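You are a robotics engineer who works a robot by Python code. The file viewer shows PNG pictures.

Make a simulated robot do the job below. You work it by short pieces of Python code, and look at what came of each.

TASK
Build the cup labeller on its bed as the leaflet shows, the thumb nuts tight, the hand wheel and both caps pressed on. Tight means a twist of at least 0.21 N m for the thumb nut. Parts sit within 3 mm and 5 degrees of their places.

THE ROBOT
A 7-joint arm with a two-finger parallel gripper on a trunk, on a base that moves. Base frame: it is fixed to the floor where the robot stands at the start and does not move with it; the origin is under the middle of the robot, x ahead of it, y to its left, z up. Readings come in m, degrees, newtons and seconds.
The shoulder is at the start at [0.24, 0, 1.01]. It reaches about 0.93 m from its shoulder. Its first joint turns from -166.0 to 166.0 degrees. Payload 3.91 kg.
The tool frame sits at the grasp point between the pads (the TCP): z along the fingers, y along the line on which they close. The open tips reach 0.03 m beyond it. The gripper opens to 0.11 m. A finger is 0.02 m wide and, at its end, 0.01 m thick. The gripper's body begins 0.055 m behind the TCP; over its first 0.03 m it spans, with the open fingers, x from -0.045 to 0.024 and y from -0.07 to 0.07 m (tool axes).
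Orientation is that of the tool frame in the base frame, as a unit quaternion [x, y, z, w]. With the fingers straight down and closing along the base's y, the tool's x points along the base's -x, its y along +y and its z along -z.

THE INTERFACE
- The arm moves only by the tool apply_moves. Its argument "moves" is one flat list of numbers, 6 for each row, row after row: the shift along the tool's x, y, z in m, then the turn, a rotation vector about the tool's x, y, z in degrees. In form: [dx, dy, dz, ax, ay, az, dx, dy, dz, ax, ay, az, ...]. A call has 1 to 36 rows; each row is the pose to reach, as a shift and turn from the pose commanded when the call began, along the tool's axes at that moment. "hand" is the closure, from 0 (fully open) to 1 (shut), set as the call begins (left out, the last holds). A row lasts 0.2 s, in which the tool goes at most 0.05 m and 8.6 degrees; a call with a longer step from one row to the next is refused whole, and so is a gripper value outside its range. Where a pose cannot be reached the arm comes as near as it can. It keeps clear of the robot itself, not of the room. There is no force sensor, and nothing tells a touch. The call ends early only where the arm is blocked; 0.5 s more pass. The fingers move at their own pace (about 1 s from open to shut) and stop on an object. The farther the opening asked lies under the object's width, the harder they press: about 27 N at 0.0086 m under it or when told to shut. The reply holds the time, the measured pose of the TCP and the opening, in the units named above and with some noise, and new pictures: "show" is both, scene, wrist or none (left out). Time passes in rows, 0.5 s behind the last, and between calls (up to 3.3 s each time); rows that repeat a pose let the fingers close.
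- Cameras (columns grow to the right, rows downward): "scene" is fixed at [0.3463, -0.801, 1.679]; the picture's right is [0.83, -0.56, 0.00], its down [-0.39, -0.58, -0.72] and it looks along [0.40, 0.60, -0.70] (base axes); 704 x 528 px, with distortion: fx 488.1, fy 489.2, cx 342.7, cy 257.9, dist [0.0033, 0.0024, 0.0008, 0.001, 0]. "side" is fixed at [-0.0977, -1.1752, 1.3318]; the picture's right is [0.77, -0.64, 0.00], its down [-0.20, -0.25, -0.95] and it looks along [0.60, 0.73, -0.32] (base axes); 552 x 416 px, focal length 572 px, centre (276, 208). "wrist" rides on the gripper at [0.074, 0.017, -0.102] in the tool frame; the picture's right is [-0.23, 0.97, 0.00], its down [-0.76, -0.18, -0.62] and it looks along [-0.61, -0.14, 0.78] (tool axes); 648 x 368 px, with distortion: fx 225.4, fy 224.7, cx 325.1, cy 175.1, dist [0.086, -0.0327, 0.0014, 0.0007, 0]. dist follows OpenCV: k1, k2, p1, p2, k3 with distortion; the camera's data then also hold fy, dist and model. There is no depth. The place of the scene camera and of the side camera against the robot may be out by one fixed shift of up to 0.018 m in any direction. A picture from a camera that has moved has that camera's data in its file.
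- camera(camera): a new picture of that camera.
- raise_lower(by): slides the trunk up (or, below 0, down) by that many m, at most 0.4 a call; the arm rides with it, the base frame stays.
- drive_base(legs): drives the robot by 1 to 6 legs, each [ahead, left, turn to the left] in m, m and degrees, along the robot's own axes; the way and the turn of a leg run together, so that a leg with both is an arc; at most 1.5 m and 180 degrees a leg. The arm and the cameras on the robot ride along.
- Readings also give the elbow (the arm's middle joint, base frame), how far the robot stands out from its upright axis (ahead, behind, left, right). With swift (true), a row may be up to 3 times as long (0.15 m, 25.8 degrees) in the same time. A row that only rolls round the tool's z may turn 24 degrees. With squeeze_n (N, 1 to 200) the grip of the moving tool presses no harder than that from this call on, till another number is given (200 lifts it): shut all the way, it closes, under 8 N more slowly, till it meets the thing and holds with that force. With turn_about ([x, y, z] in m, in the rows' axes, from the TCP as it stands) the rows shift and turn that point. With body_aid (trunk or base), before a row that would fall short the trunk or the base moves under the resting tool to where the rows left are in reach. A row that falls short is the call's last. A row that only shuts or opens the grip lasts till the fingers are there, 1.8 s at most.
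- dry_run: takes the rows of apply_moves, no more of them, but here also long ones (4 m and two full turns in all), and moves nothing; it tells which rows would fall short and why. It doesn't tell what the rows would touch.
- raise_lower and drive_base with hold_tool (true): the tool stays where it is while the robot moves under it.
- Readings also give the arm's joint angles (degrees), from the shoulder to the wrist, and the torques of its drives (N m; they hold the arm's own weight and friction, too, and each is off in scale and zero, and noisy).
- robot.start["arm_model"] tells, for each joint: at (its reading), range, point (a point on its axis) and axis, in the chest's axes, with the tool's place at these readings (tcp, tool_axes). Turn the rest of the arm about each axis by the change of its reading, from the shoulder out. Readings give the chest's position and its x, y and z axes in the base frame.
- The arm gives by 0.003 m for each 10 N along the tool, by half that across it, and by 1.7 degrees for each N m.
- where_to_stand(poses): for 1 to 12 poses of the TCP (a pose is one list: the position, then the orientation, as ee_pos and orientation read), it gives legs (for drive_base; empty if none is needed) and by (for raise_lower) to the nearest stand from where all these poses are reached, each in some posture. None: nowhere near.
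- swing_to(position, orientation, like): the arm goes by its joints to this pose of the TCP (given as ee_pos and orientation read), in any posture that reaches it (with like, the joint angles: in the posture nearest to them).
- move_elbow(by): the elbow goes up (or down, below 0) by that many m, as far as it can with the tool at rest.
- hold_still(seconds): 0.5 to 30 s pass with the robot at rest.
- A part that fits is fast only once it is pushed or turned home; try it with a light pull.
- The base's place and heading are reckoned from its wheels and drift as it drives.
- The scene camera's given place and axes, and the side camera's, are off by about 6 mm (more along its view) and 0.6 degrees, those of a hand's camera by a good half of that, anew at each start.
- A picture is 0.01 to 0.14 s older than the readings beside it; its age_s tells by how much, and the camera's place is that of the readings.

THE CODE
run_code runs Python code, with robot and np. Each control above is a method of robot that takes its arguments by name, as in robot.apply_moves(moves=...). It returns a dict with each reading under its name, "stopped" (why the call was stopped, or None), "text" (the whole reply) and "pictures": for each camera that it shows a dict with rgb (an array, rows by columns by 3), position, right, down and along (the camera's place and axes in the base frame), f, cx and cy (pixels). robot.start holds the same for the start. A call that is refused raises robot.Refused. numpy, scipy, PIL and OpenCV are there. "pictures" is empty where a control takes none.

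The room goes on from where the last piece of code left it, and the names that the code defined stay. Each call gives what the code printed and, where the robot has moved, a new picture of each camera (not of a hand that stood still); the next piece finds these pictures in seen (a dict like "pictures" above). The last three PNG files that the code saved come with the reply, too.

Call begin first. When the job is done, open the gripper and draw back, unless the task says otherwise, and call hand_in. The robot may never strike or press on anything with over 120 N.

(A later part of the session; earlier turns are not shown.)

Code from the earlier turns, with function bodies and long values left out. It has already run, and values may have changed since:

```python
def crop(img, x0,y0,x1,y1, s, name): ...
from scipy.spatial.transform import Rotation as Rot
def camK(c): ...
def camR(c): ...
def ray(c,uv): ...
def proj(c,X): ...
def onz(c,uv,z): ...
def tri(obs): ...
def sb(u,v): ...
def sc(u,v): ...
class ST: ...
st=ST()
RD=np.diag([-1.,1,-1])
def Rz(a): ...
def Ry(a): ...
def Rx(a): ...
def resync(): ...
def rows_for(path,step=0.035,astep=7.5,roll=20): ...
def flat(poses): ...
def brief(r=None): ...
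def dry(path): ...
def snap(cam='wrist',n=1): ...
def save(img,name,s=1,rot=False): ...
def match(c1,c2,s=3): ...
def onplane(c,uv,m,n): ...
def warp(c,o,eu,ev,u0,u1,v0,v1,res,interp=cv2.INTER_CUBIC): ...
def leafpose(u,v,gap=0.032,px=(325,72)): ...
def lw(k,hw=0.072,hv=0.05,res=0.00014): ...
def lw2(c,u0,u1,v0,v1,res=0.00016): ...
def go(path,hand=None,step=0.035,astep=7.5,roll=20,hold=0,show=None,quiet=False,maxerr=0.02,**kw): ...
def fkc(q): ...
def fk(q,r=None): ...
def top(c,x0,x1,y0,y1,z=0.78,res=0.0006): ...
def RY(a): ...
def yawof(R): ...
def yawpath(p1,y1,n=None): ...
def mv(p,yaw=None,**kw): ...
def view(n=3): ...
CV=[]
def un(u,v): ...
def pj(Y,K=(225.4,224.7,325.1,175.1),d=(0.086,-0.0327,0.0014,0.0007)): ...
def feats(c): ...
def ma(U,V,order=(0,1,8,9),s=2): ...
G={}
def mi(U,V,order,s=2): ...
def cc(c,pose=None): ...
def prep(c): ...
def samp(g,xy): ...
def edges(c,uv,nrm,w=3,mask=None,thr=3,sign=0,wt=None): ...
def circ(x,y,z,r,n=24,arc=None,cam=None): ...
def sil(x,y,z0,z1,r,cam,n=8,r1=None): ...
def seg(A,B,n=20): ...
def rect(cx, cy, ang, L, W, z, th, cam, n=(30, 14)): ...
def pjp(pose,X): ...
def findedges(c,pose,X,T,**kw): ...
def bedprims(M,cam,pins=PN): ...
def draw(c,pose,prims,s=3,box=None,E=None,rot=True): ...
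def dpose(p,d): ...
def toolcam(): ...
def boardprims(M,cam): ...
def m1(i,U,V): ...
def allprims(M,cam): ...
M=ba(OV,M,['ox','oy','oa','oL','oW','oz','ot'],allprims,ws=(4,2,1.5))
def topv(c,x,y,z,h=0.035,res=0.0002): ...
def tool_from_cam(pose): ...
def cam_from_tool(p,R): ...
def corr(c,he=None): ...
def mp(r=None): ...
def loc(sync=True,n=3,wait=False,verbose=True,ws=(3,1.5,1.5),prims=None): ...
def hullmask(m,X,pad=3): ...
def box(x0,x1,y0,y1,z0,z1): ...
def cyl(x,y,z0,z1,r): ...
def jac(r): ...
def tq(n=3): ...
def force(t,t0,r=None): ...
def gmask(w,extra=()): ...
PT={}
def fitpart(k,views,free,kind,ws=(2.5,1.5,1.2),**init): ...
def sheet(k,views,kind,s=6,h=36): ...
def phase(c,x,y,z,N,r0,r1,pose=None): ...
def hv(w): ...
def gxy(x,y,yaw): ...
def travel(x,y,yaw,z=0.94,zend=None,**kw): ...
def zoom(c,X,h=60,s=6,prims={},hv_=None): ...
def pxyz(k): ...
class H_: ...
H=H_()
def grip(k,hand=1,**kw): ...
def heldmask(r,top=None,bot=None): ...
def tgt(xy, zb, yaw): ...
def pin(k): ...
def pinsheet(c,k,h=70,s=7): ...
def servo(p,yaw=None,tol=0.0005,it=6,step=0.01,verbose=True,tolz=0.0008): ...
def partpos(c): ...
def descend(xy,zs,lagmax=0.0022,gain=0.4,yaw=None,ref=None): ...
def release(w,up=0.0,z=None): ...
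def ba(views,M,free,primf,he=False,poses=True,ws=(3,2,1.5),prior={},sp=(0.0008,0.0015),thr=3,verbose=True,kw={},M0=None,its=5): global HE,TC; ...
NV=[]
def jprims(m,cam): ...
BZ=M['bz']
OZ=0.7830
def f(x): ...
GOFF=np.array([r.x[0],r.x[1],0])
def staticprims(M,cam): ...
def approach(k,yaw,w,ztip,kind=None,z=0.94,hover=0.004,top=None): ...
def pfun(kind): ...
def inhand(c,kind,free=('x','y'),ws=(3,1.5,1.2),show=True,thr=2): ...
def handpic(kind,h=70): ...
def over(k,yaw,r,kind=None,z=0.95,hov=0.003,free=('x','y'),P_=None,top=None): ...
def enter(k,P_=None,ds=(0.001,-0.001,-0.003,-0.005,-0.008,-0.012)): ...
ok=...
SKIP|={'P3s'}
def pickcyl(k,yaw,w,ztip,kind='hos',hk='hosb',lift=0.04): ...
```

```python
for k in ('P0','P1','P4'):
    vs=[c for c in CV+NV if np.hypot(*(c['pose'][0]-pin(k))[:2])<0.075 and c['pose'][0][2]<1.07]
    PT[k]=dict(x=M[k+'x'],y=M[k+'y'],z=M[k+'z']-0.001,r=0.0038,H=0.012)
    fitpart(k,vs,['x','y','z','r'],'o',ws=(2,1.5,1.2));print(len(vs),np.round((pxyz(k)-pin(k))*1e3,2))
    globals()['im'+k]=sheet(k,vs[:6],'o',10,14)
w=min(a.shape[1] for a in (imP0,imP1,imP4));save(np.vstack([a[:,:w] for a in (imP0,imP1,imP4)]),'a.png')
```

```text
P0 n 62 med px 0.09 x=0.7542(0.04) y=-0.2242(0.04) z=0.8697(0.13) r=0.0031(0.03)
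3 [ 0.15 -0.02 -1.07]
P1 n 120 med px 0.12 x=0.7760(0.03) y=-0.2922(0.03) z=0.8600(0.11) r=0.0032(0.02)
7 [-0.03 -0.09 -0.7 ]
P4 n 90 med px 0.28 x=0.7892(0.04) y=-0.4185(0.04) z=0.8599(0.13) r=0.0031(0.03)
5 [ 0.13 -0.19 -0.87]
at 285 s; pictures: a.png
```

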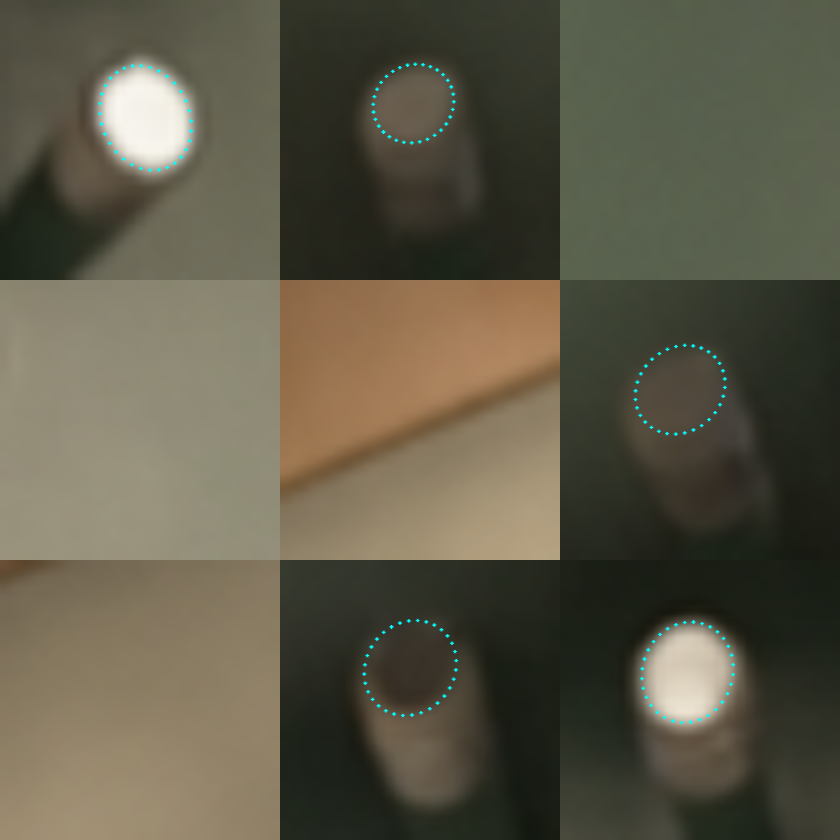

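```python
for k in ('P0','P1','P4'): M[k+'z']=PT[k]['z']
def seat(k,z0,zseat,gain=0.3,step=0.008,P_=None):
    st.p[2]=st.c['tool'][0][2]
    zs=list(np.arange(z0,zseat+0.0055,-step))+[zseat+0.003,zseat+0.001,zseat-0.0003]
    return descend(pin(k) if P_ is None else P_,np.array(zs),gain=gain,lagmax=0.0035)
c=over('P1',-84,0.009,'hosb',z=0.96)
ok=enter('P1')
if ok: ok=seat('P1',M['P1z']-0.020,BZ)
save(pinsheet(st.c,'P1'),'a.png')
```

```text
t 290.1 p [ 0.775  -0.2957  0.9338] err mm [-0.9 -2.4  1.9] deg [0.2 0.1 0.3] w 0.015 q [69.0, 102.7, -86.8, 127.2, -77.7, 84.7, -38.9] 
loc [ 0.7753 -0.2956  0.9332] vs cmd mm [-0.66 -2.3   1.35] deg [0.38 0.04 0.26] n 382 med 0.15 sd [0.17 0.12 0.1 ] d [-0.1 -0.6 -0.2]
n 30 med px 0.29 x=-0.0013(0.06) y=0.0005(0.11)
in-hand change mm [-0.   0.1  0. ]
servo 5 err [-0.6   0.52 -0.3 ] [-0.2   0.08 -0.25] n 366 med 0.16 d [ 0.2 -1.2 -0.7]
cmd 74.3 is 75.5 lag 1.2 xy [-0.48 -0.56] F [-0.9  0.8 -0.1] n 367
cmd 72.3 is 73.2 lag 0.9 xy [ 0.36 -0.37] F [-0.5 -0.  -0. ] n 364
cmd 70.3 is 70.5 lag 0.2 xy [-0.17  0.09] F [-1.6  0.1  0. ] n 356
cmd 68.3 is 69.8 lag 1.5 xy [ 0.06 -0.15] F [-0.6 -0.7  0.2] n 349
cmd 65.3 is 66.5 lag 1.2 xy [-0.54  0.29] F [ 0.2 -1.1  0.2] n 348
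cmd 61.3 is 62.5 lag 1.2 xy [-0.47  0.29] F [-0.1 -0.3  0.7] n 335
cmd 53.3 is 52.6 lag -0.7 xy [ 0.09 -0.39] F [-0.3  0.1 -1. ] n 321
cmd 45.3 is 44.5 lag -0.8 xy [0.53 0.05] F [-0.8 -0.6 -0.4] n 317
cmd 37.3 is 37.3 lag 0.0 xy [0.35 0.43] F [ 1.  -0.8  0.5] n 313
cmd 29.3 is 29.5 lag 0.2 xy [0.04 0.29] F [ 2.6 -0.6 -0.1] n 312
cmd 21.3 is 21.5 lag 0.2 xy [-0.19  0.1 ] F [ 1.7 -0.7 -0.7] n 305
cmd 13.3 is 13.3 lag 0.0 xy [-0.13  0.12] F [ 1.6 -0.7 -0.9] n 290
cmd 3.0 is 2.3 lag -0.7 xy [-0.01  0.03] F [ 2.  -0.5 -0.9] n 252
cmd 1.0 is 0.4 lag -0.6 xy [-0.14  0.03] F [ 1.5 -0.7  1.3] n 247
cmd -0.3 is 0.4 lag 0.7 xy [-0.13  0.04] F [ 2.4 -0.3 -0.6] n 248
at 304 s; pictures: scene, wrist, side, a.png
```

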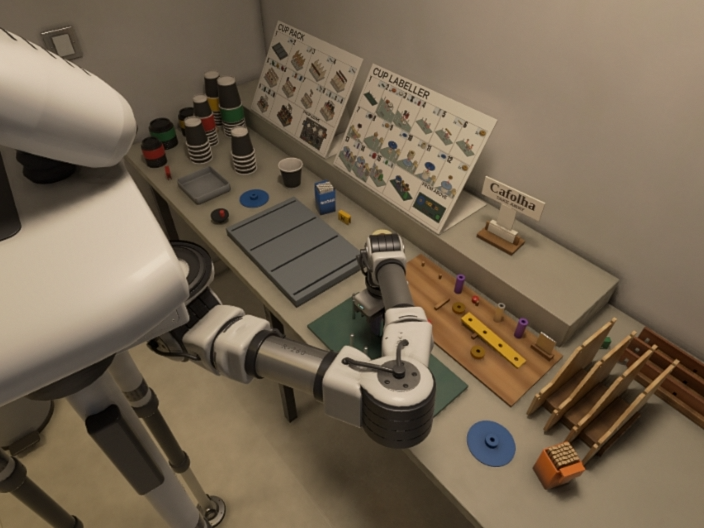

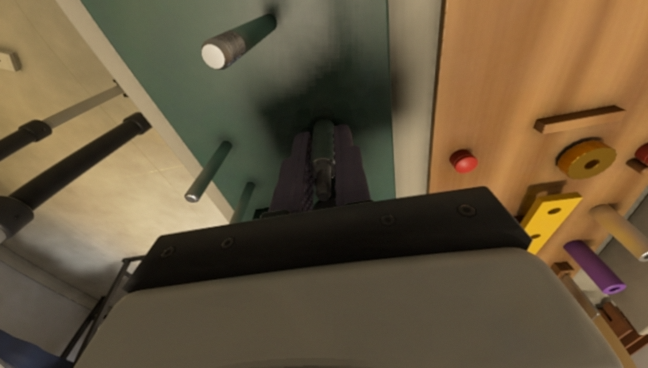

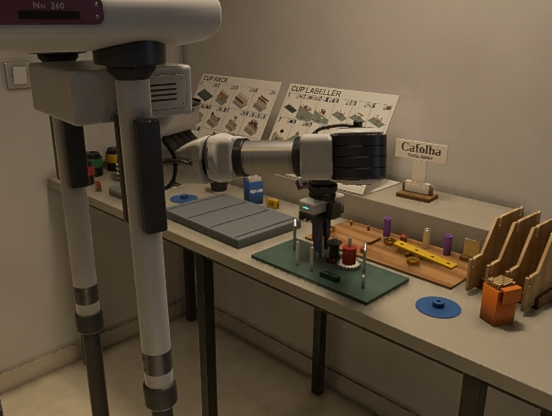

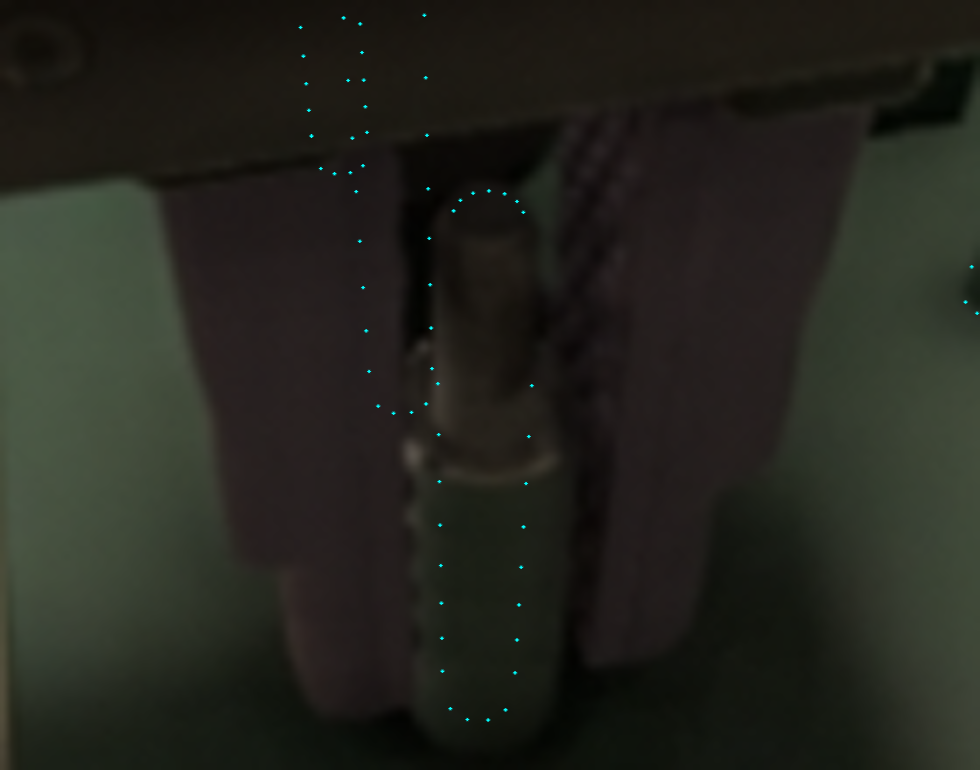

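```python
release(0.030,z=0.93);SKIP|={'P1s','P1b'}
c=pickcyl('s2',0,0.034,OZ+0.018)
c=over('P4',-84,0.009,'hosb',z=0.96)
ok=enter('P4')
if ok: ok=seat('P4',M['P4z']-0.020,BZ)
save(pinsheet(st.c,'P4'),'a.png')
```

```text
t 307.3 p [ 0.7759 -0.2933  0.9284] err mm [-0.   0.  -1.6] deg [-0.5  0.1 -0.2] w 0.0301 q [68.2, 102.5, -87.4, 127.3, -78.7, 84.8, -37.6] 
t 311.6 p [ 1.0263 -0.4133  0.8944] err mm [ 1.2 -0.8  1.3] deg [-0.2  0.2 -0.1] w 0.0341 q [44.9, 92.9, -91.9, 64.7, -86.6, 89.9, -160.8] 
loc [ 1.026  -0.4111  0.8934] vs cmd mm [0.87 1.46 0.29] deg [-0.15  0.38 -0.1 ] n 205 med 0.21 sd [0.17 0.19 0.08] d [1.  0.4 0.3]
s2 n 69 med px 0.13 x=1.0239(0.06) y=-0.4121(0.05)
servo 1 err [-0.35  0.25 -0.6 ] [-0.06 -0.34 -0.12] n 195 med 0.22 d [-0.6  1.5 -0. ]
s2 n 70 med px 0.16 x=1.0238(0.06) y=-0.4120(0.04)
servo 5 err [ 0.03 -0.14  0.14] [ 0.15 -0.51  0.11] n 190 med 0.28 d [-0.5 -0.3  0.6]
grip w 0.0149 top dz in tool 0.0014 tool [ 1.0256 -0.4127  0.8352]
n 31 med px 0.49 x=-0.0017(0.08) y=0.0006(0.09)
loc [ 1.0255 -0.4136  0.8751] vs cmd mm [ 0.07 -1.19 -0.19] deg [ 0.18 -0.47  0.14] n 203 med 0.22 sd [0.14 0.16 0.07] d [ 0.2 -0.1  0.2]
n 35 med px 0.05 x=-0.0020(0.08) y=0.0007(0.11) tx=-0.0003(0.12) ty=-0.0005(0.15)
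t 325.8 p [ 0.788  -0.4193  0.9331] err mm [-1.2  1.3  1. ] deg [ 0.1  0.1 -0.1] w 0.0149 q [81.5, 100.9, -87.9, 119.5, -79.3, 86.6, -58.8] 
loc [ 0.7881 -0.419   0.9333] vs cmd mm [-1.07  1.64  1.15] deg [-0.04  0.19 -0.11] n 230 med 0.14 sd [0.16 0.18 0.12] d [-0.9 -0.9 -0.2]
n 32 med px 0.29 x=-0.0021(0.07) y=0.0006(0.09)
in-hand change mm [ 0.03 -0.07  0.  ]
servo 5 err [ 0.75 -0.61 -0.05] [ 0.21 -0.42 -0.1 ] n 217 med 0.16 d [0.7 0.3 0.2]
cmd 74.1 is 74.3 lag 0.1 xy [0.66 0.1 ] F [-1.  -0.2  0.9] n 216
cmd 72.1 is 71.9 lag -0.3 xy [0.83 0.03] F [ 0.  -0.5  0.9] n 220
cmd 70.1 is 71.2 lag 1.1 xy [ 0.28 -0.1 ] F [ 2.  -0.   0.8] n 221
cmd 68.1 is 68.6 lag 0.5 xy [-0.44 -0.4 ] F [ 1.  -0.6  0.8] n 216
cmd 65.1 is 66.2 lag 1.1 xy [-0.28 -0.17] F [0.  0.1 0.7] n 217
cmd 61.1 is 62.2 lag 1.1 xy [-0.57  0.41] F [ 1.3 -0.4  1.7] n 214
cmd 53.1 is 52.3 lag -0.8 xy [-0.12 -0.05] F [-0.3 -0.1 -1.3] n 203
cmd 45.1 is 44.7 lag -0.4 xy [0.65 0.03] F [ 0.9 -0.1 -1. ] n 183
cmd 37.1 is 37.8 lag 0.7 xy [ 0.6  -0.05] F [0.1 3.  0.1] n 157
cmd 29.1 is 30.0 lag 0.9 xy [-0.38  0.28] F [ 2.9 -1.2 -0.8] n 140
cmd 21.1 is 21.3 lag 0.2 xy [-0.28  0.2 ] F [ 0.9 -0.4 -1.3] n 140
cmd 13.1 is 13.4 lag 0.2 xy [ 0.24 -0.16] F [ 3.7  1.  -0.1] n 131
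cmd 3.0 is 3.1 lag 0.1 xy [ 0.06 -0.05] F [ 2.1 -0.3 -1.4] n 123
cmd 1.0 is 1.4 lag 0.4 xy [ 0.15 -0.03] F [ 3.5  0.8 -0.2] n 123
cmd -0.3 is 0.4 lag 0.7 xy [ 0.11 -0.06] F [ 1.7 -0.3  3.5] n 123
at 341 s; pictures: scene, wrist, side, b.png, a.png
```

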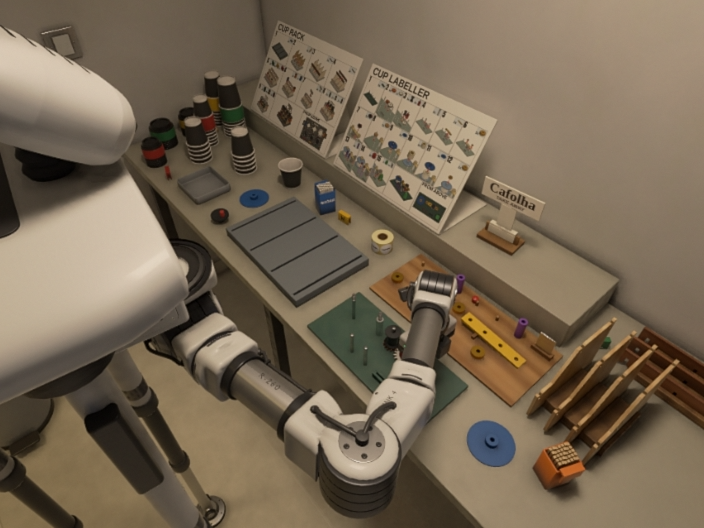

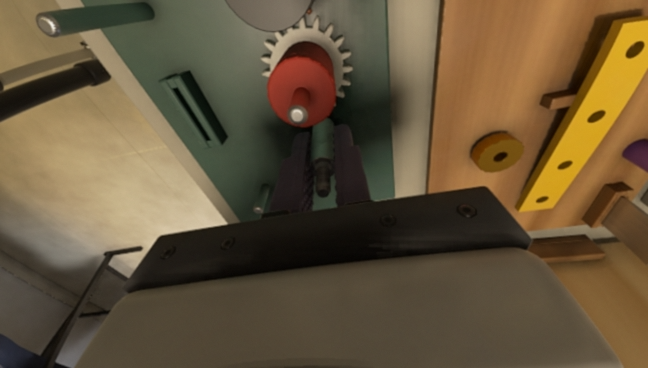

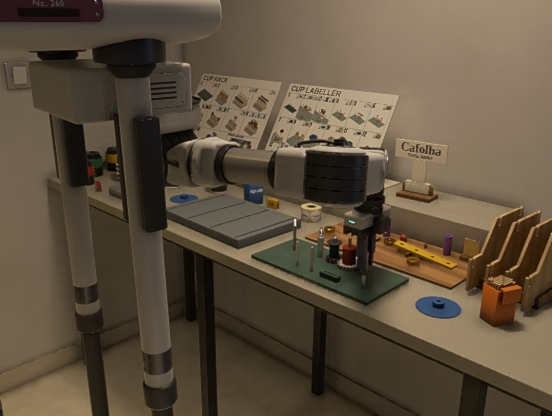

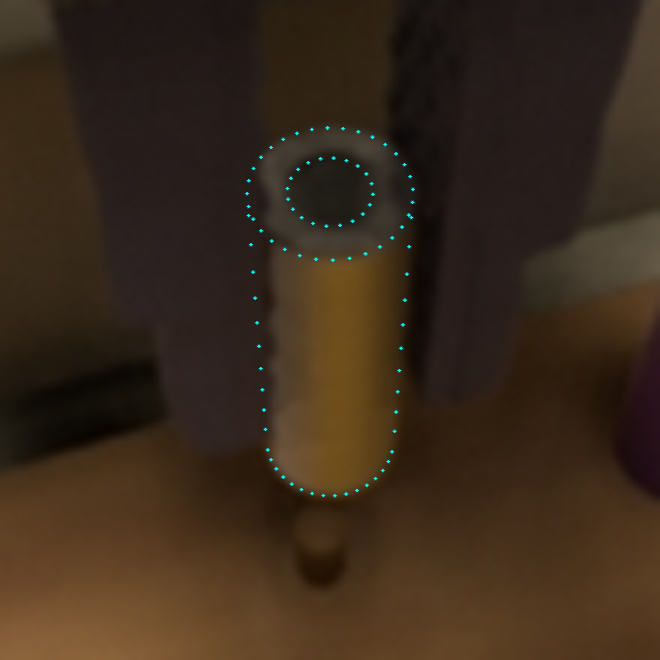

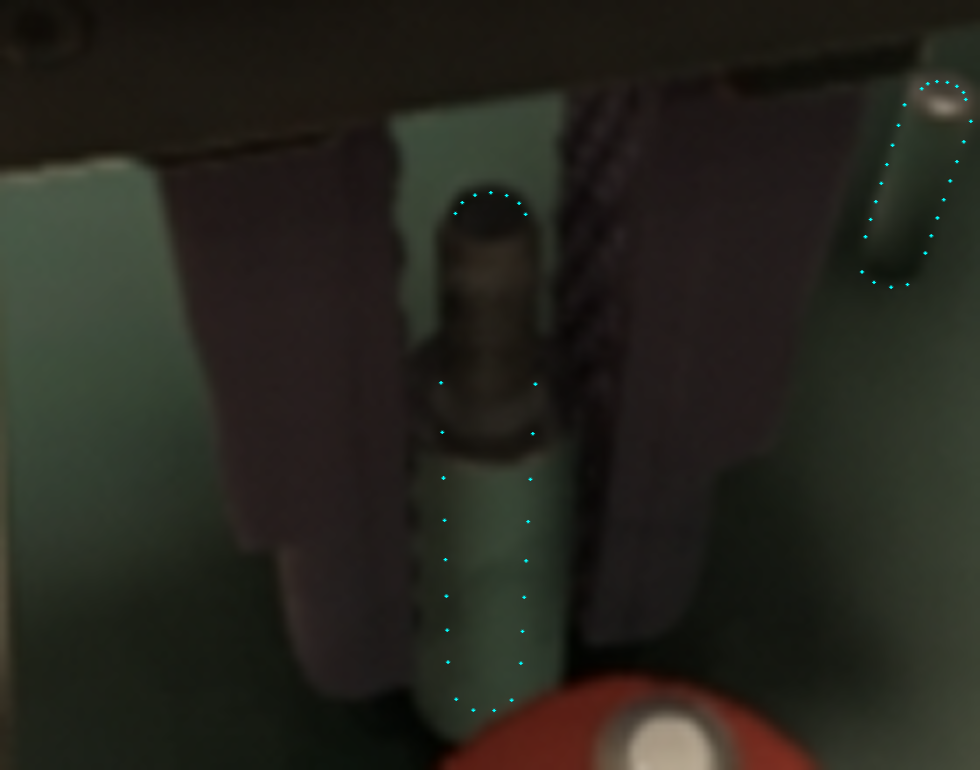

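```python
release(0.030,z=0.94);SKIP|={'P4s','P4b'}
def bR(m): return Rz(np.degrees(m['a']))@Ry(np.degrees(m['p']))@Rx(np.degrees(m.get('ro',0)))
def bridge(m,cam,holes=(0,1,2,3),side=True):
    R=bR(m);o=np.array([m['x'],m['y'],m['z']]);out={};cl=R.T@(cam-o)
    W=lambda a:(a[0]@R.T+o,a[1]@R.T)
    for i in holes: out['h%d'%i]=W(circ(m['s%d'%i],0,0,m['r%d'%i],20))
    L,Wd=m['L']/2,m['W']/2
    out['e1']=W(seg([-L,Wd,0],[L,Wd,0],24));out['e2']=W(seg([-L,-Wd,0],[L,-Wd,0],24));out['e3']=W(seg([L,-Wd,0],[L,Wd,0],6));out['e4']=W(seg([-L,-Wd,0],[-L,Wd,0],6))
    if side:
        s=np.sign(cl[1]);out['b']=W(seg([-L,s*Wd,-m['th']],[L,s*Wd,-m['th']],24))
        if abs(cl[1])<0.06: out['b']=(out['b'][0]*0+cam,out['b'][1])
    return out
h=np.array([G['h%d'%i] for i in (1,2,3,4)]);d=h[3]-h[0]
B=dict(x=h[:,0].mean(),y=h[:,1].mean(),z=h[:,2].mean()+0.001,a=np.arctan2(d[1],d[0]),p=0.094,ro=0.,L=0.153,W=0.026,th=0.005,s0=-0.0635,s1=-0.0215,s2=0.0215,s3=0.0635,r0=0.0045,r1=0.0045,r2=0.0045,r3=0.0045)
vs=[CV[i] for i in (0,3,4,5,6,7,17)]+[NV[i] for i in (0,3,4,9,10,11)]
B=ba(vs,B,list(B),bridge,poses=False,ws=(3,2,1.2),prior=dict(a=0.1,p=0.1,ro=0.1))
print(np.degrees([B['a'],B['p'],B['ro']]))
save(np.vstack([zoom(c,[B['x'],B['y'],B['z']],110,6,bridge(B,c['pose'][0]),50) for c in (NV[10],CV[5])]),'a.png')
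```

```text
t 344.1 p [ 0.7894 -0.4223  0.9389] err mm [ 0.2 -1.7 -1.1] deg [ 0.2 -0.5  0.5] w 0.0301 q [82.1, 101.6, -87.5, 119.3, -78.7, 86.0, -60.0] 
n 1788 med px 0.09 x=0.9671(0.02) y=-0.4493(0.04) z=0.7964(0.03) a=-1.4716(0.30) p=0.0911(0.49) ro=0.0034(2.57) L=0.1579(0.09) W=0.0282(0.04) th=0.0000(0.05) s0=-0.0633(0.05) s1=-0.0214(0.05) s2=0.0215(0.05) s3=0.0634(0.06) r0=0.0043(0.02) r1=0.0043(0.02) r2=0.0043(0.02) r3=0.0042(0.03)
[-84.3138   5.2224   0.1947]
at 344 s; pictures: scene, wrist, side, a.png
```

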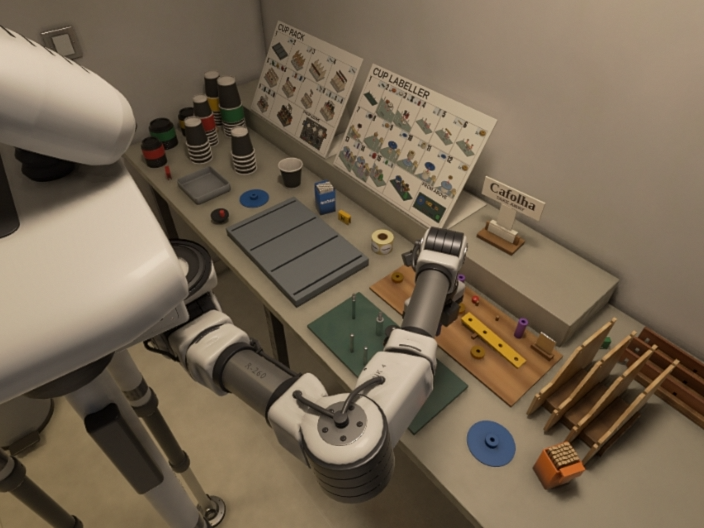

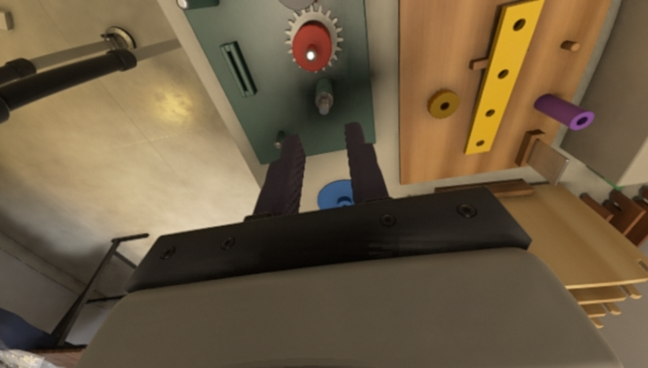

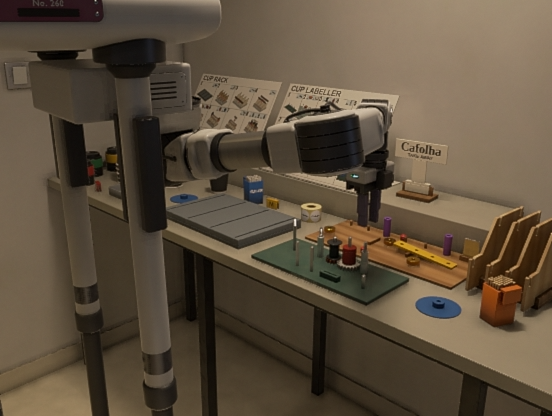

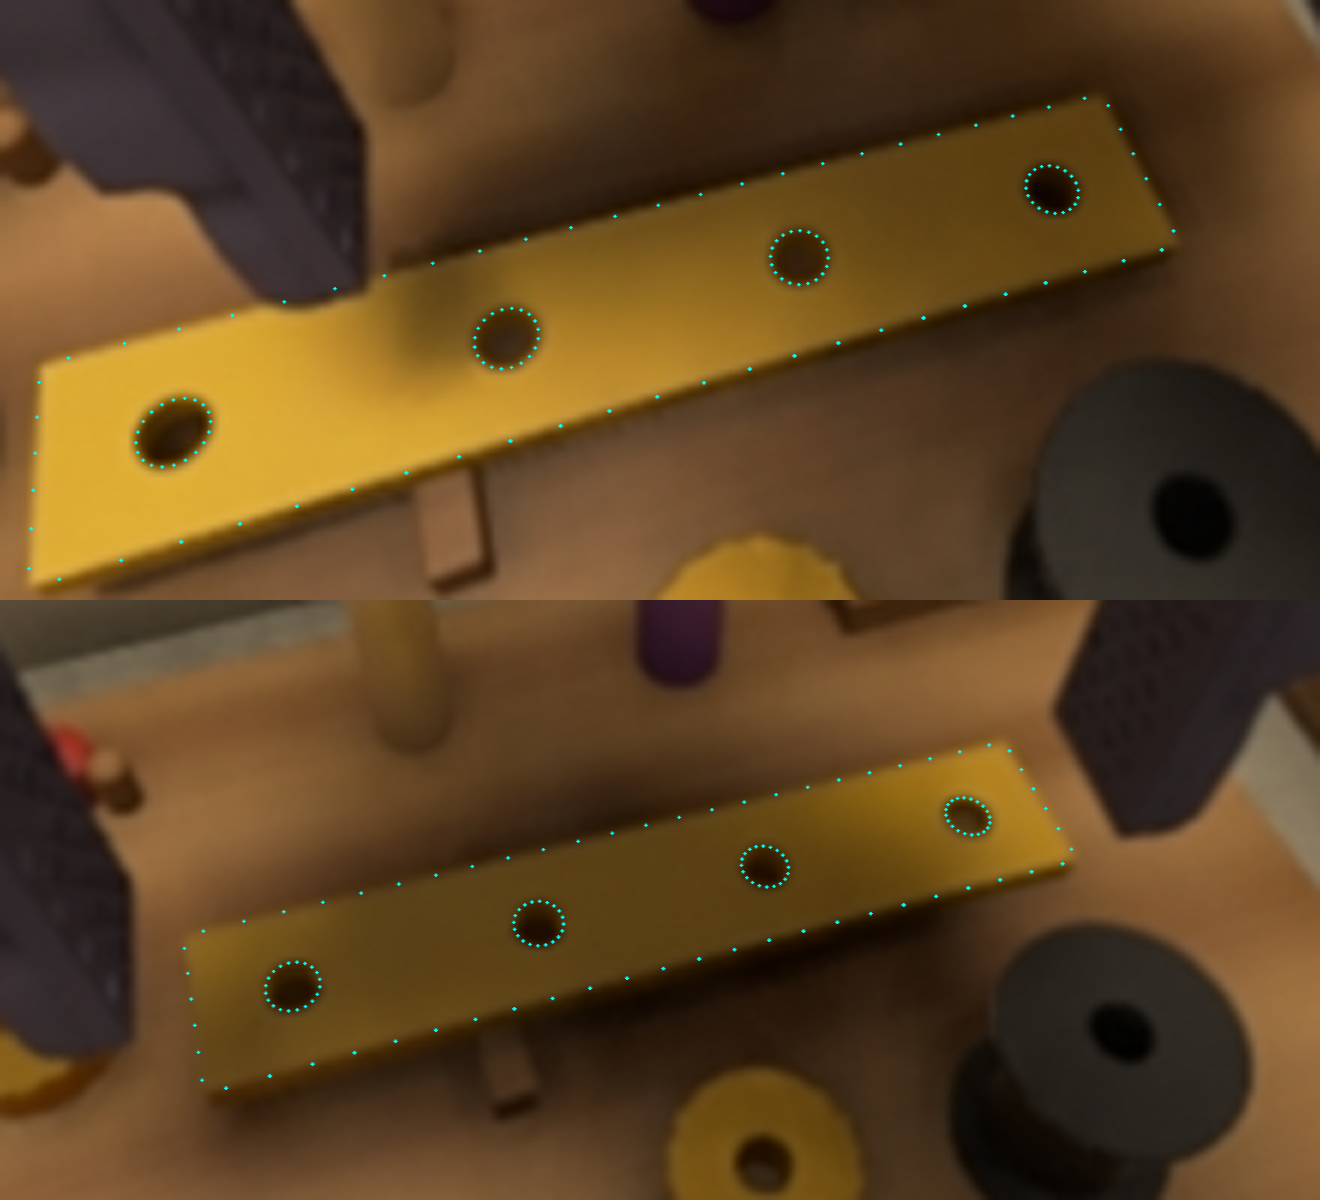

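```python
B['th']=0.006;B['ro']=0.
def servoR(p,R,tol=0.0005,it=6,step=0.01,tolz=0.0008,tolr=0.3):
    p=np.array(p,float)
    for i in range(it):
        go((p,R),quiet=True,step=step,hold=1);c=loc(sync=False,verbose=False);e=c['tool'][0]-p;rv=Rot.from_matrix(c['tool'][1]@st.R.T).as_rotvec();er=np.degrees(rv)
        if np.hypot(*e[:2])<tol and abs(e[2])<tolz and np.abs(er).max()<tolr: break
        g=0.85 if i==0 else 0.5
        if i<it-1: st.p,st.R=p+g*e,Rot.from_rotvec(g*rv).as_matrix()@st.R
    print('servo',i,'err',np.round(e*1e3,2),np.round(er,2),'n',ba.n,'med %.2f'%ba.med,'d',np.round(c['d'][:3]*1e3,1));st.c=c;return c
bp=lambda m,cam:bridge(m,cam,side=False)
def bgrasp(B,up):
    R=bR(B)@RD;return np.array([B['x'],B['y'],B['z']])+bR(B)@[0.001,0,0]-R@(GOFF+[0,0,0.026+up]),R
p,R=bgrasp(B,0.05);travel(p[0],p[1],-84.3,z=0.94,hand=hv(0.040));st.mask=gmask(st.r['width'])
go((p,R),step=0.02);c=loc();B1=ba([c],B,['x','y','a'],bp,poses=False,prior=dict(a=0.1));assert abs(B1['x']-B['x'])+abs(B1['y']-B['y'])<0.002
c=servoR(*bgrasp(B,0.013),tol=0.0008);B1=ba([c],B,['x','y','a'],bp,poses=False,prior=dict(a=0.1))
c=servoR(*bgrasp(B,0),step=0.005,tol=0.0007)
save(draw(c,c['pose'],bp(B,c['pose'][0]),5,box=(220,0,430,210)),'a.png')
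```

```text
t 345.8 p [ 0.9674 -0.4586  0.9391] err mm [-0.3  0.3 -0.9] deg [ 0.4 -0.1  0.3] w 0.0401 q [57.2, 99.2, -92.5, 77.5, -80.0, 89.4, -76.5] 
t 347.0 p [ 0.968  -0.4575  0.8735] err mm [0.3 1.4 1.6] deg [ 0.2 -0.4  0.1] w 0.0401 q [57.8, 92.8, -94.8, 76.4, -81.1, 84.6, -78.6] 
loc [ 0.968  -0.458   0.8725] vs cmd mm [0.36 0.94 0.64] deg [ 0.07 -0.09  0.24] n 182 med 0.26 sd [0.15 0.22 0.13] d [ 0.1 -1.5  0. ]
n 133 med px 0.11 x=0.9672(0.03) y=-0.4492(0.04) a=-1.4713(0.64)
servo 5 err [-0.77  0.34  0.33] [ 0.02  0.03 -0.09] n 152 med 0.30 d [-0.7 -0.5  0.8]
n 121 med px 0.12 x=0.9674(0.03) y=-0.4492(0.04) a=-1.4721(0.60)
servo 0 err [-0.17  0.11  0.27] [-0.04  0.03 -0.03] n 106 med 0.24 d [-0.1 -0.9  0.7]
at 352 s; pictures: scene, wrist, side, a.png
```

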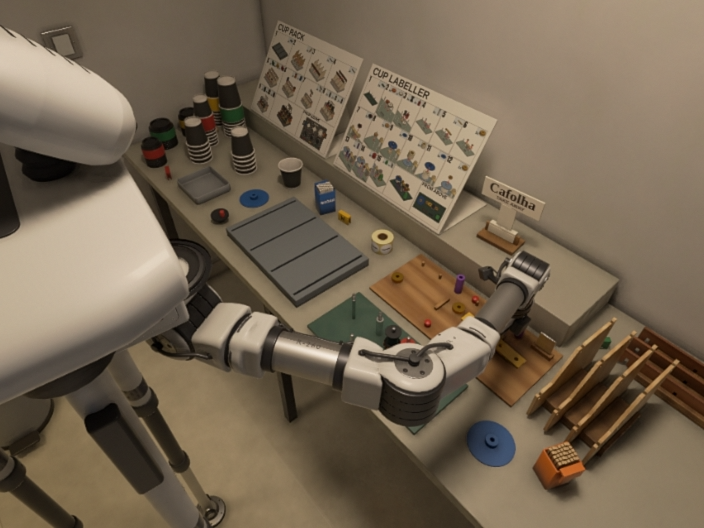

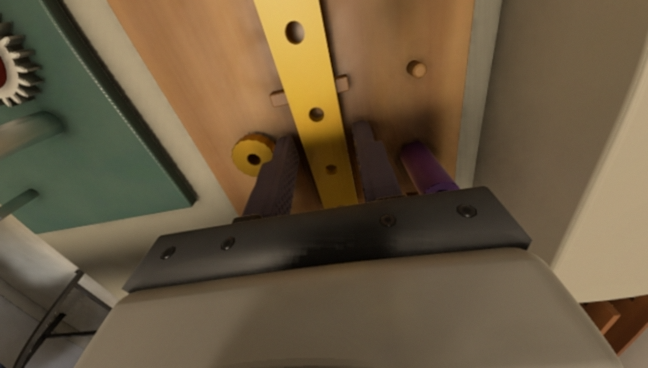

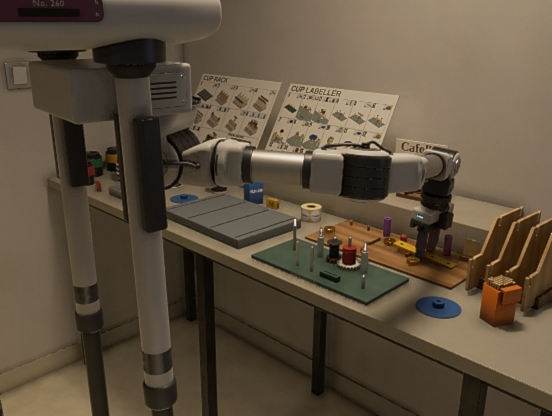

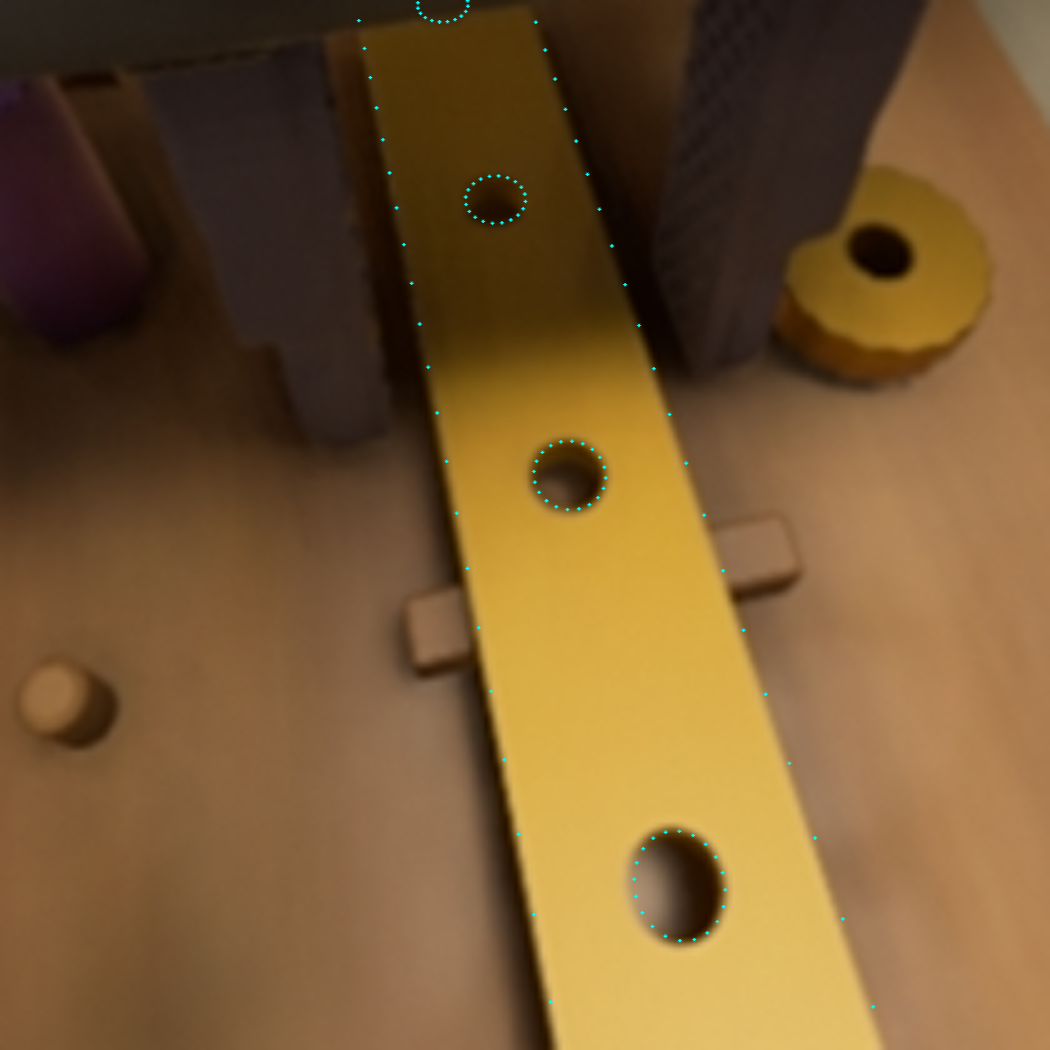

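```python
go((st.p,st.R),hand=1,hold=5)
def bhand(c,free=('x','y','z','a','p'),m=None):
    d=dict(rgb=c['rgb'],pose=cam_from_tool(np.zeros(3),RD),mask=gmask(st.r['width']))
    m=m or dict(B,x=-GOFF[0]-0.001,y=GOFF[1],z=-0.026,a=0.,p=0.)
    m=ba([d],m,list(free),bp,poses=False,ws=(3,1.5,1.2),prior=dict(a=0.1,p=0.1,z=0.001));H.d=d;print(np.degrees([m['a'],m['p']]));return m
c=snap(n=3);BH=bhand(c)
go((st.p+[0,0,0.03],st.R),step=0.006);c=snap(n=3);BH=bhand(c)
go((np.array([st.p[0],st.p[1],0.93]),RY(-84.3)),step=0.015);st.yaw=-84.3;c=snap(n=3);BH=bhand(c)
save(draw(H.d,H.d['pose'],bp(BH,H.d['pose'][0]),5,box=(220,0,430,210)),'a.png')
```

```text
t 353.5 p [ 0.967  -0.4541  0.8229] err mm [-0.2  0.3  0.8] deg [0.1 0.1 0.1] w 0.0271 q [57.2, 89.2, -97.8, 76.0, -83.7, 81.2, -78.3] 
n 83 med px 0.19 x=-0.0028(0.06) y=0.0002(0.05) z=-0.0264(0.14) a=-0.0013(1.16) p=0.0006(3.98)
[-0.0766  0.0333]
t 354.9 p [ 0.9653 -0.456   0.8529] err mm [-1.9 -1.6  0.8] deg [0.1 0.1 0.1] w 0.0271 q [57.8, 91.5, -96.1, 76.9, -82.0, 83.3, -78.0] 
n 75 med px 0.20 x=-0.0029(0.06) y=0.0002(0.06) z=-0.0261(0.16) a=-0.0003(1.48) p=-0.0041(4.27)
[-0.0148 -0.2347]
t 356.6 p [ 0.966  -0.4545  0.9291] err mm [-1.2 -0.1 -0.9] deg [-0.2 -0.1 -0.2] w 0.0271 q [57.4, 98.5, -92.8, 79.0, -81.4, 89.0, -74.9] 
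n 81 med px 0.29 x=-0.0029(0.06) y=0.0003(0.06) z=-0.0262(0.16) a=0.0017(1.31) p=-0.0060(4.29)
[ 0.0964 -0.3437]
at 357 s; pictures: scene, wrist, side, a.png
```

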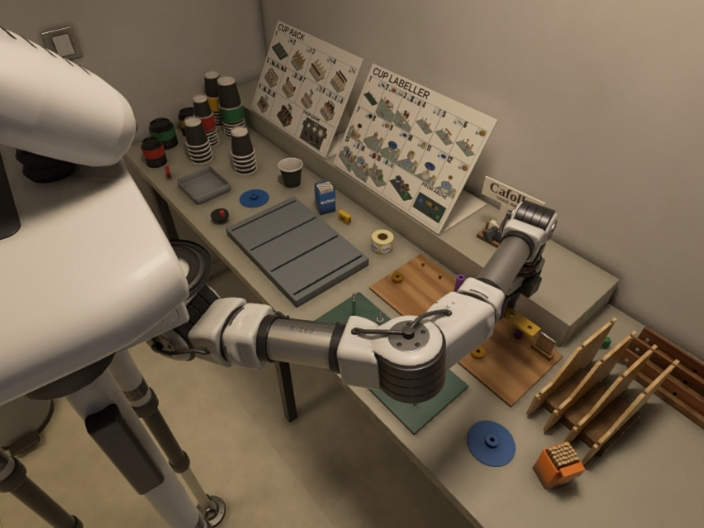

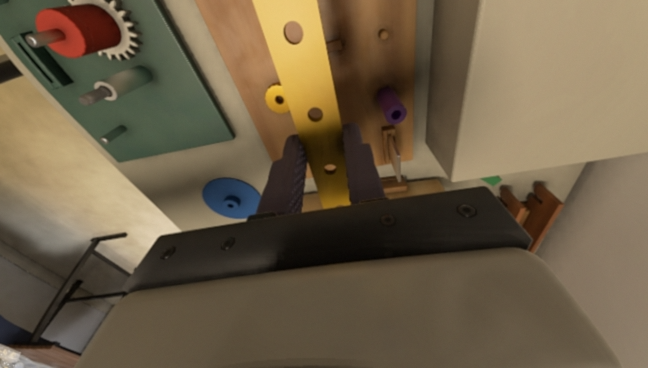

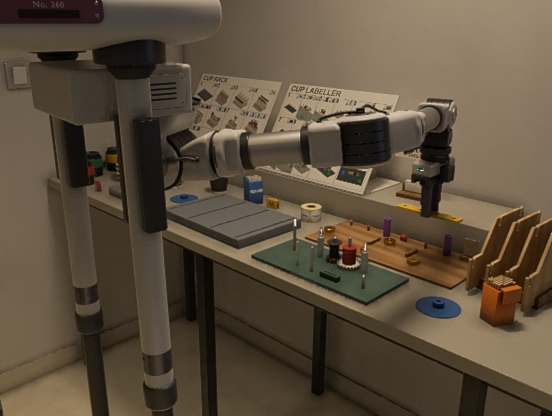

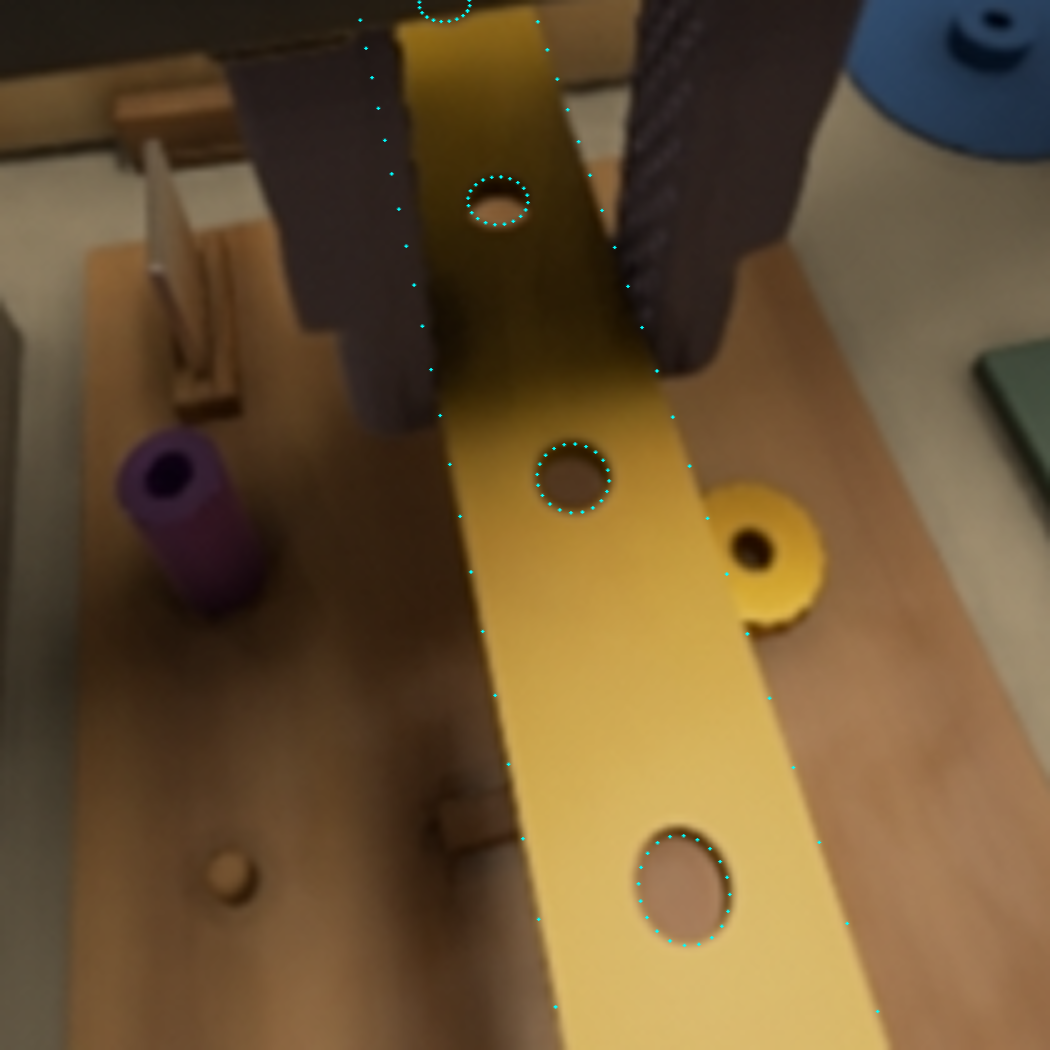

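```python
H.k='br';H.off=np.array([0.0029,0.0002,0.0263]);H.h=0.006
st.mask=gmask(st.r['width'],[box(-0.077,0.083,-0.015,0.015,0.026,0.033)])
mid=(pin('P1')+pin('P4'))/2;d=pin('P4')-pin('P1');byaw=np.degrees(np.arctan2(d[1],d[0]));print(mid,byaw)
T=tgt(mid,mid[2]+0.02,byaw);travel(T[0],T[1],byaw,z=0.94,zend=T[2]);c=loc()
c=servoR(tgt(mid,mid[2]+0.003,byaw),RY(byaw),tol=0.0005,it=10,tolr=0.25);BH=bhand(c)
pr={k:v for k,v in bedprims(M,c['pose'][0]).items() if k[0]=='P'}
save(draw(c,c['pose'],pr,5,box=(220,0,430,210)),'a.png')
```

```text
[ 0.7825 -0.3552  0.86  ] -84.12958735158344
t 359.7 p [ 0.7823 -0.3583  0.9096] err mm [-0.3 -0.2 -2.7] deg [-0.2 -0.  -0.4] w 0.0271 q [75.7, 100.8, -90.5, 124.7, -81.5, 83.6, -47.8] 
loc [ 0.7827 -0.3583  0.9099] vs cmd mm [ 0.11 -0.21 -2.38] deg [-0.27  0.01 -0.29] n 277 med 0.14 sd [0.14 0.12 0.09] d [-0.3 -0.3  0. ]
servo 3 err [-0.22 -0.16 -0.34] [ 0.15 -0.02 -0.11] n 271 med 0.16 d [ 0.4 -0.1  0.5]
n 82 med px 0.24 x=-0.0022(0.08) y=0.0001(0.05) z=-0.0269(0.17) a=-0.0005(1.11) p=0.0043(3.98)
[-0.026   0.2452]
at 362 s; pictures: scene, wrist, side, a.png
```

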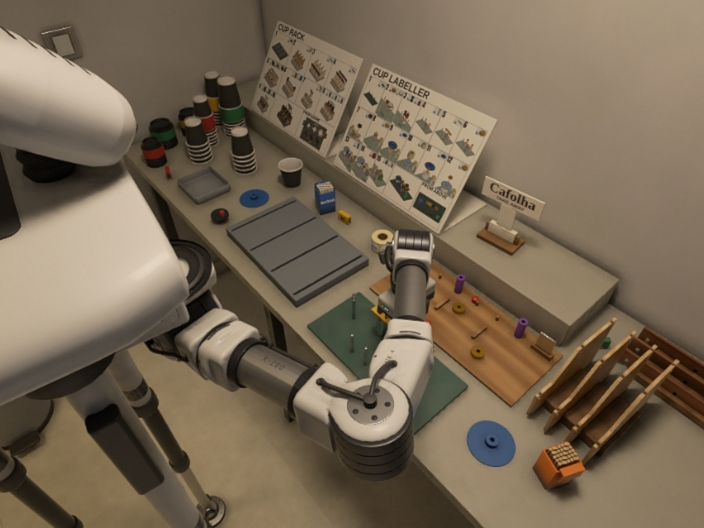

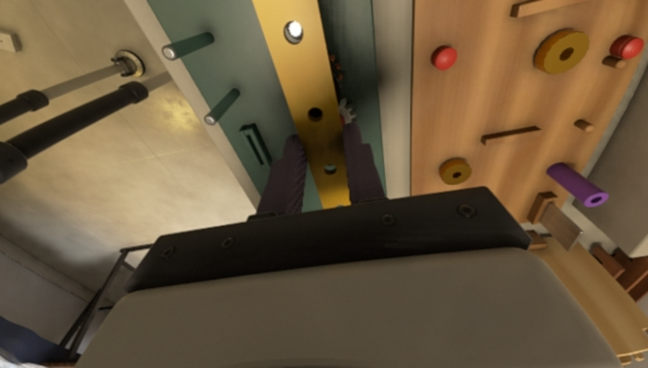

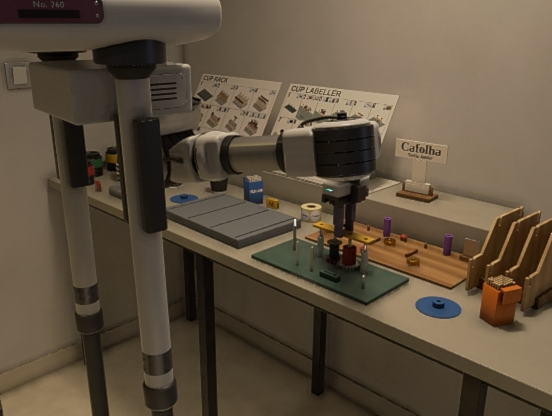

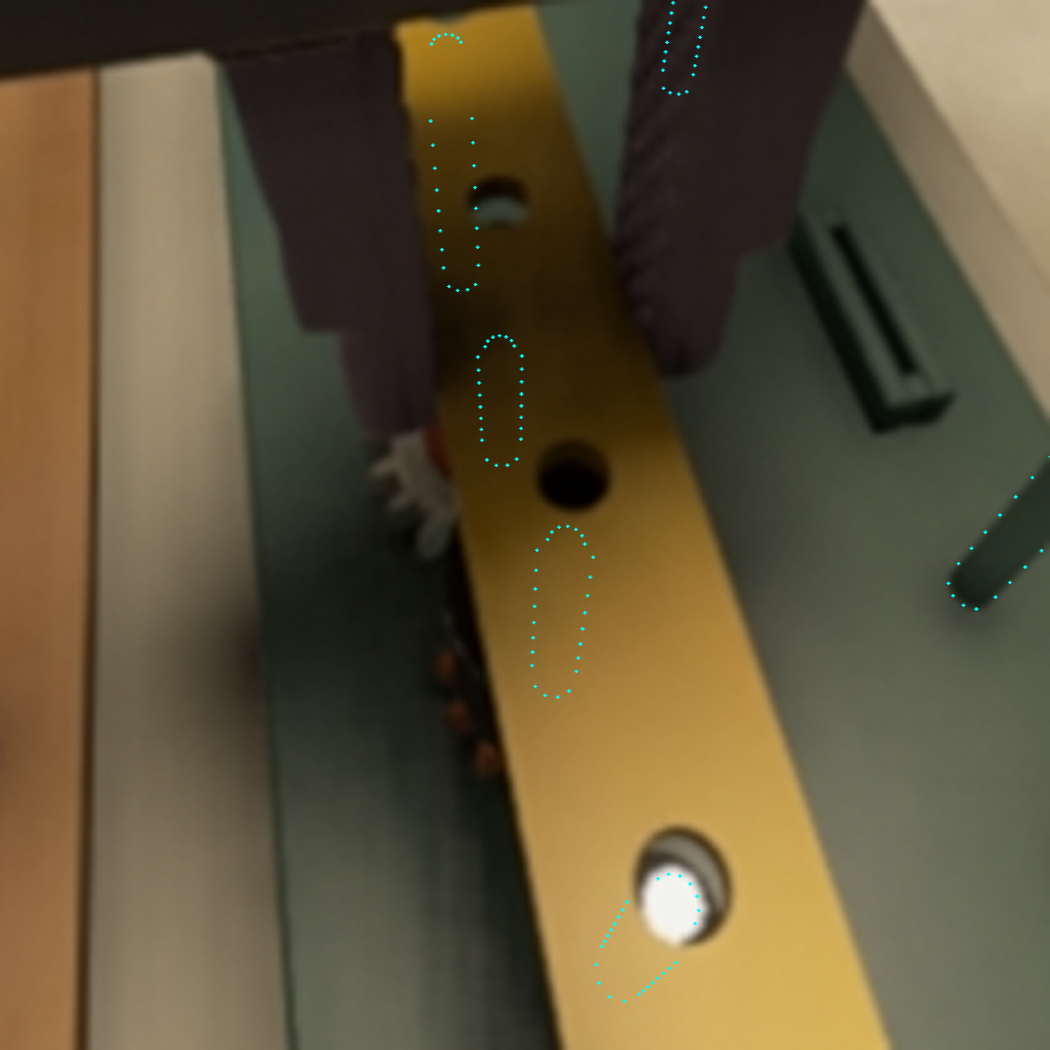

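```python
H.off=np.array([0.0027,0.0002,0.0264])
for zb in (0.0742,0.0725,0.071,0.0695,0.068,0.066,0.064,0.062,0.060,0.058,0.056,0.054,0.0525):
    ok=descend(mid,[BZ+zb],lagmax=0.003,gain=0.35)
    print('   yaw err %.2f'%(yawof(st.c['tool'][1])-byaw),end=' ');b=bhand(st.c)
    if not ok or abs(b['p'])>0.017: break
c=st.c;save(draw(c,c['pose'],{},5,box=(220,0,430,210)),'a.png')
```

```text
cmd 74.2 is 74.3 lag 0.1 xy [ 0.32 -0.77] F [-0.6 -0.3  0.7] n 266
   yaw err -0.12 n 82 med px 0.22 x=-0.0022(0.07) y=0.0001(0.05) z=-0.0270(0.17) a=-0.0009(1.13) p=0.0050(4.03)
[-0.0533  0.284 ]
cmd 72.5 is 72.0 lag -0.5 xy [-0.19 -0.47] F [ 0.6 -0.4 -0.1] n 263
   yaw err -0.11 n 84 med px 0.20 x=-0.0022(0.07) y=0.0001(0.05) z=-0.0270(0.16) a=-0.0009(1.11) p=0.0068(3.92)
[-0.0501  0.3901]
cmd 71.0 is 69.8 lag -1.2 xy [-0.9   0.08] F [-0.   0.3 -0.3] n 259
   yaw err -0.02 n 84 med px 0.23 x=-0.0028(0.07) y=0.0003(0.05) z=-0.0261(0.16) a=0.0016(1.12) p=0.0031(4.11)
[0.0897 0.1796]
cmd 69.5 is 68.7 lag -0.8 xy [-0.83 -0.02] F [ 0.  -0.4  0.2] n 261
   yaw err -0.07 n 83 med px 0.24 x=-0.0029(0.06) y=0.0003(0.05) z=-0.0259(0.15) a=0.0019(1.22) p=-0.0046(4.13)
[ 0.1098 -0.2611]
cmd 68.0 is 67.4 lag -0.6 xy [-0.76 -0.  ] F [-0.2  0.1  0.2] n 258
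   yaw err -0.11 n 78 med px 0.22 x=-0.0029(0.06) y=0.0005(0.05) z=-0.0256(0.15) a=0.0046(1.24) p=-0.0140(4.28)
[ 0.2614 -0.8008]
cmd 66.0 is 66.3 lag 0.3 xy [-0.73 -0.01] F [-0.3  0.1 -0.1] n 257
   yaw err -0.12 n 83 med px 0.26 x=-0.0029(0.06) y=0.0002(0.05) z=-0.0266(0.16) a=-0.0024(1.18) p=0.0205(4.29)
[-0.1371  1.1759]
at 365 s; pictures: scene, wrist, side, a.png
```

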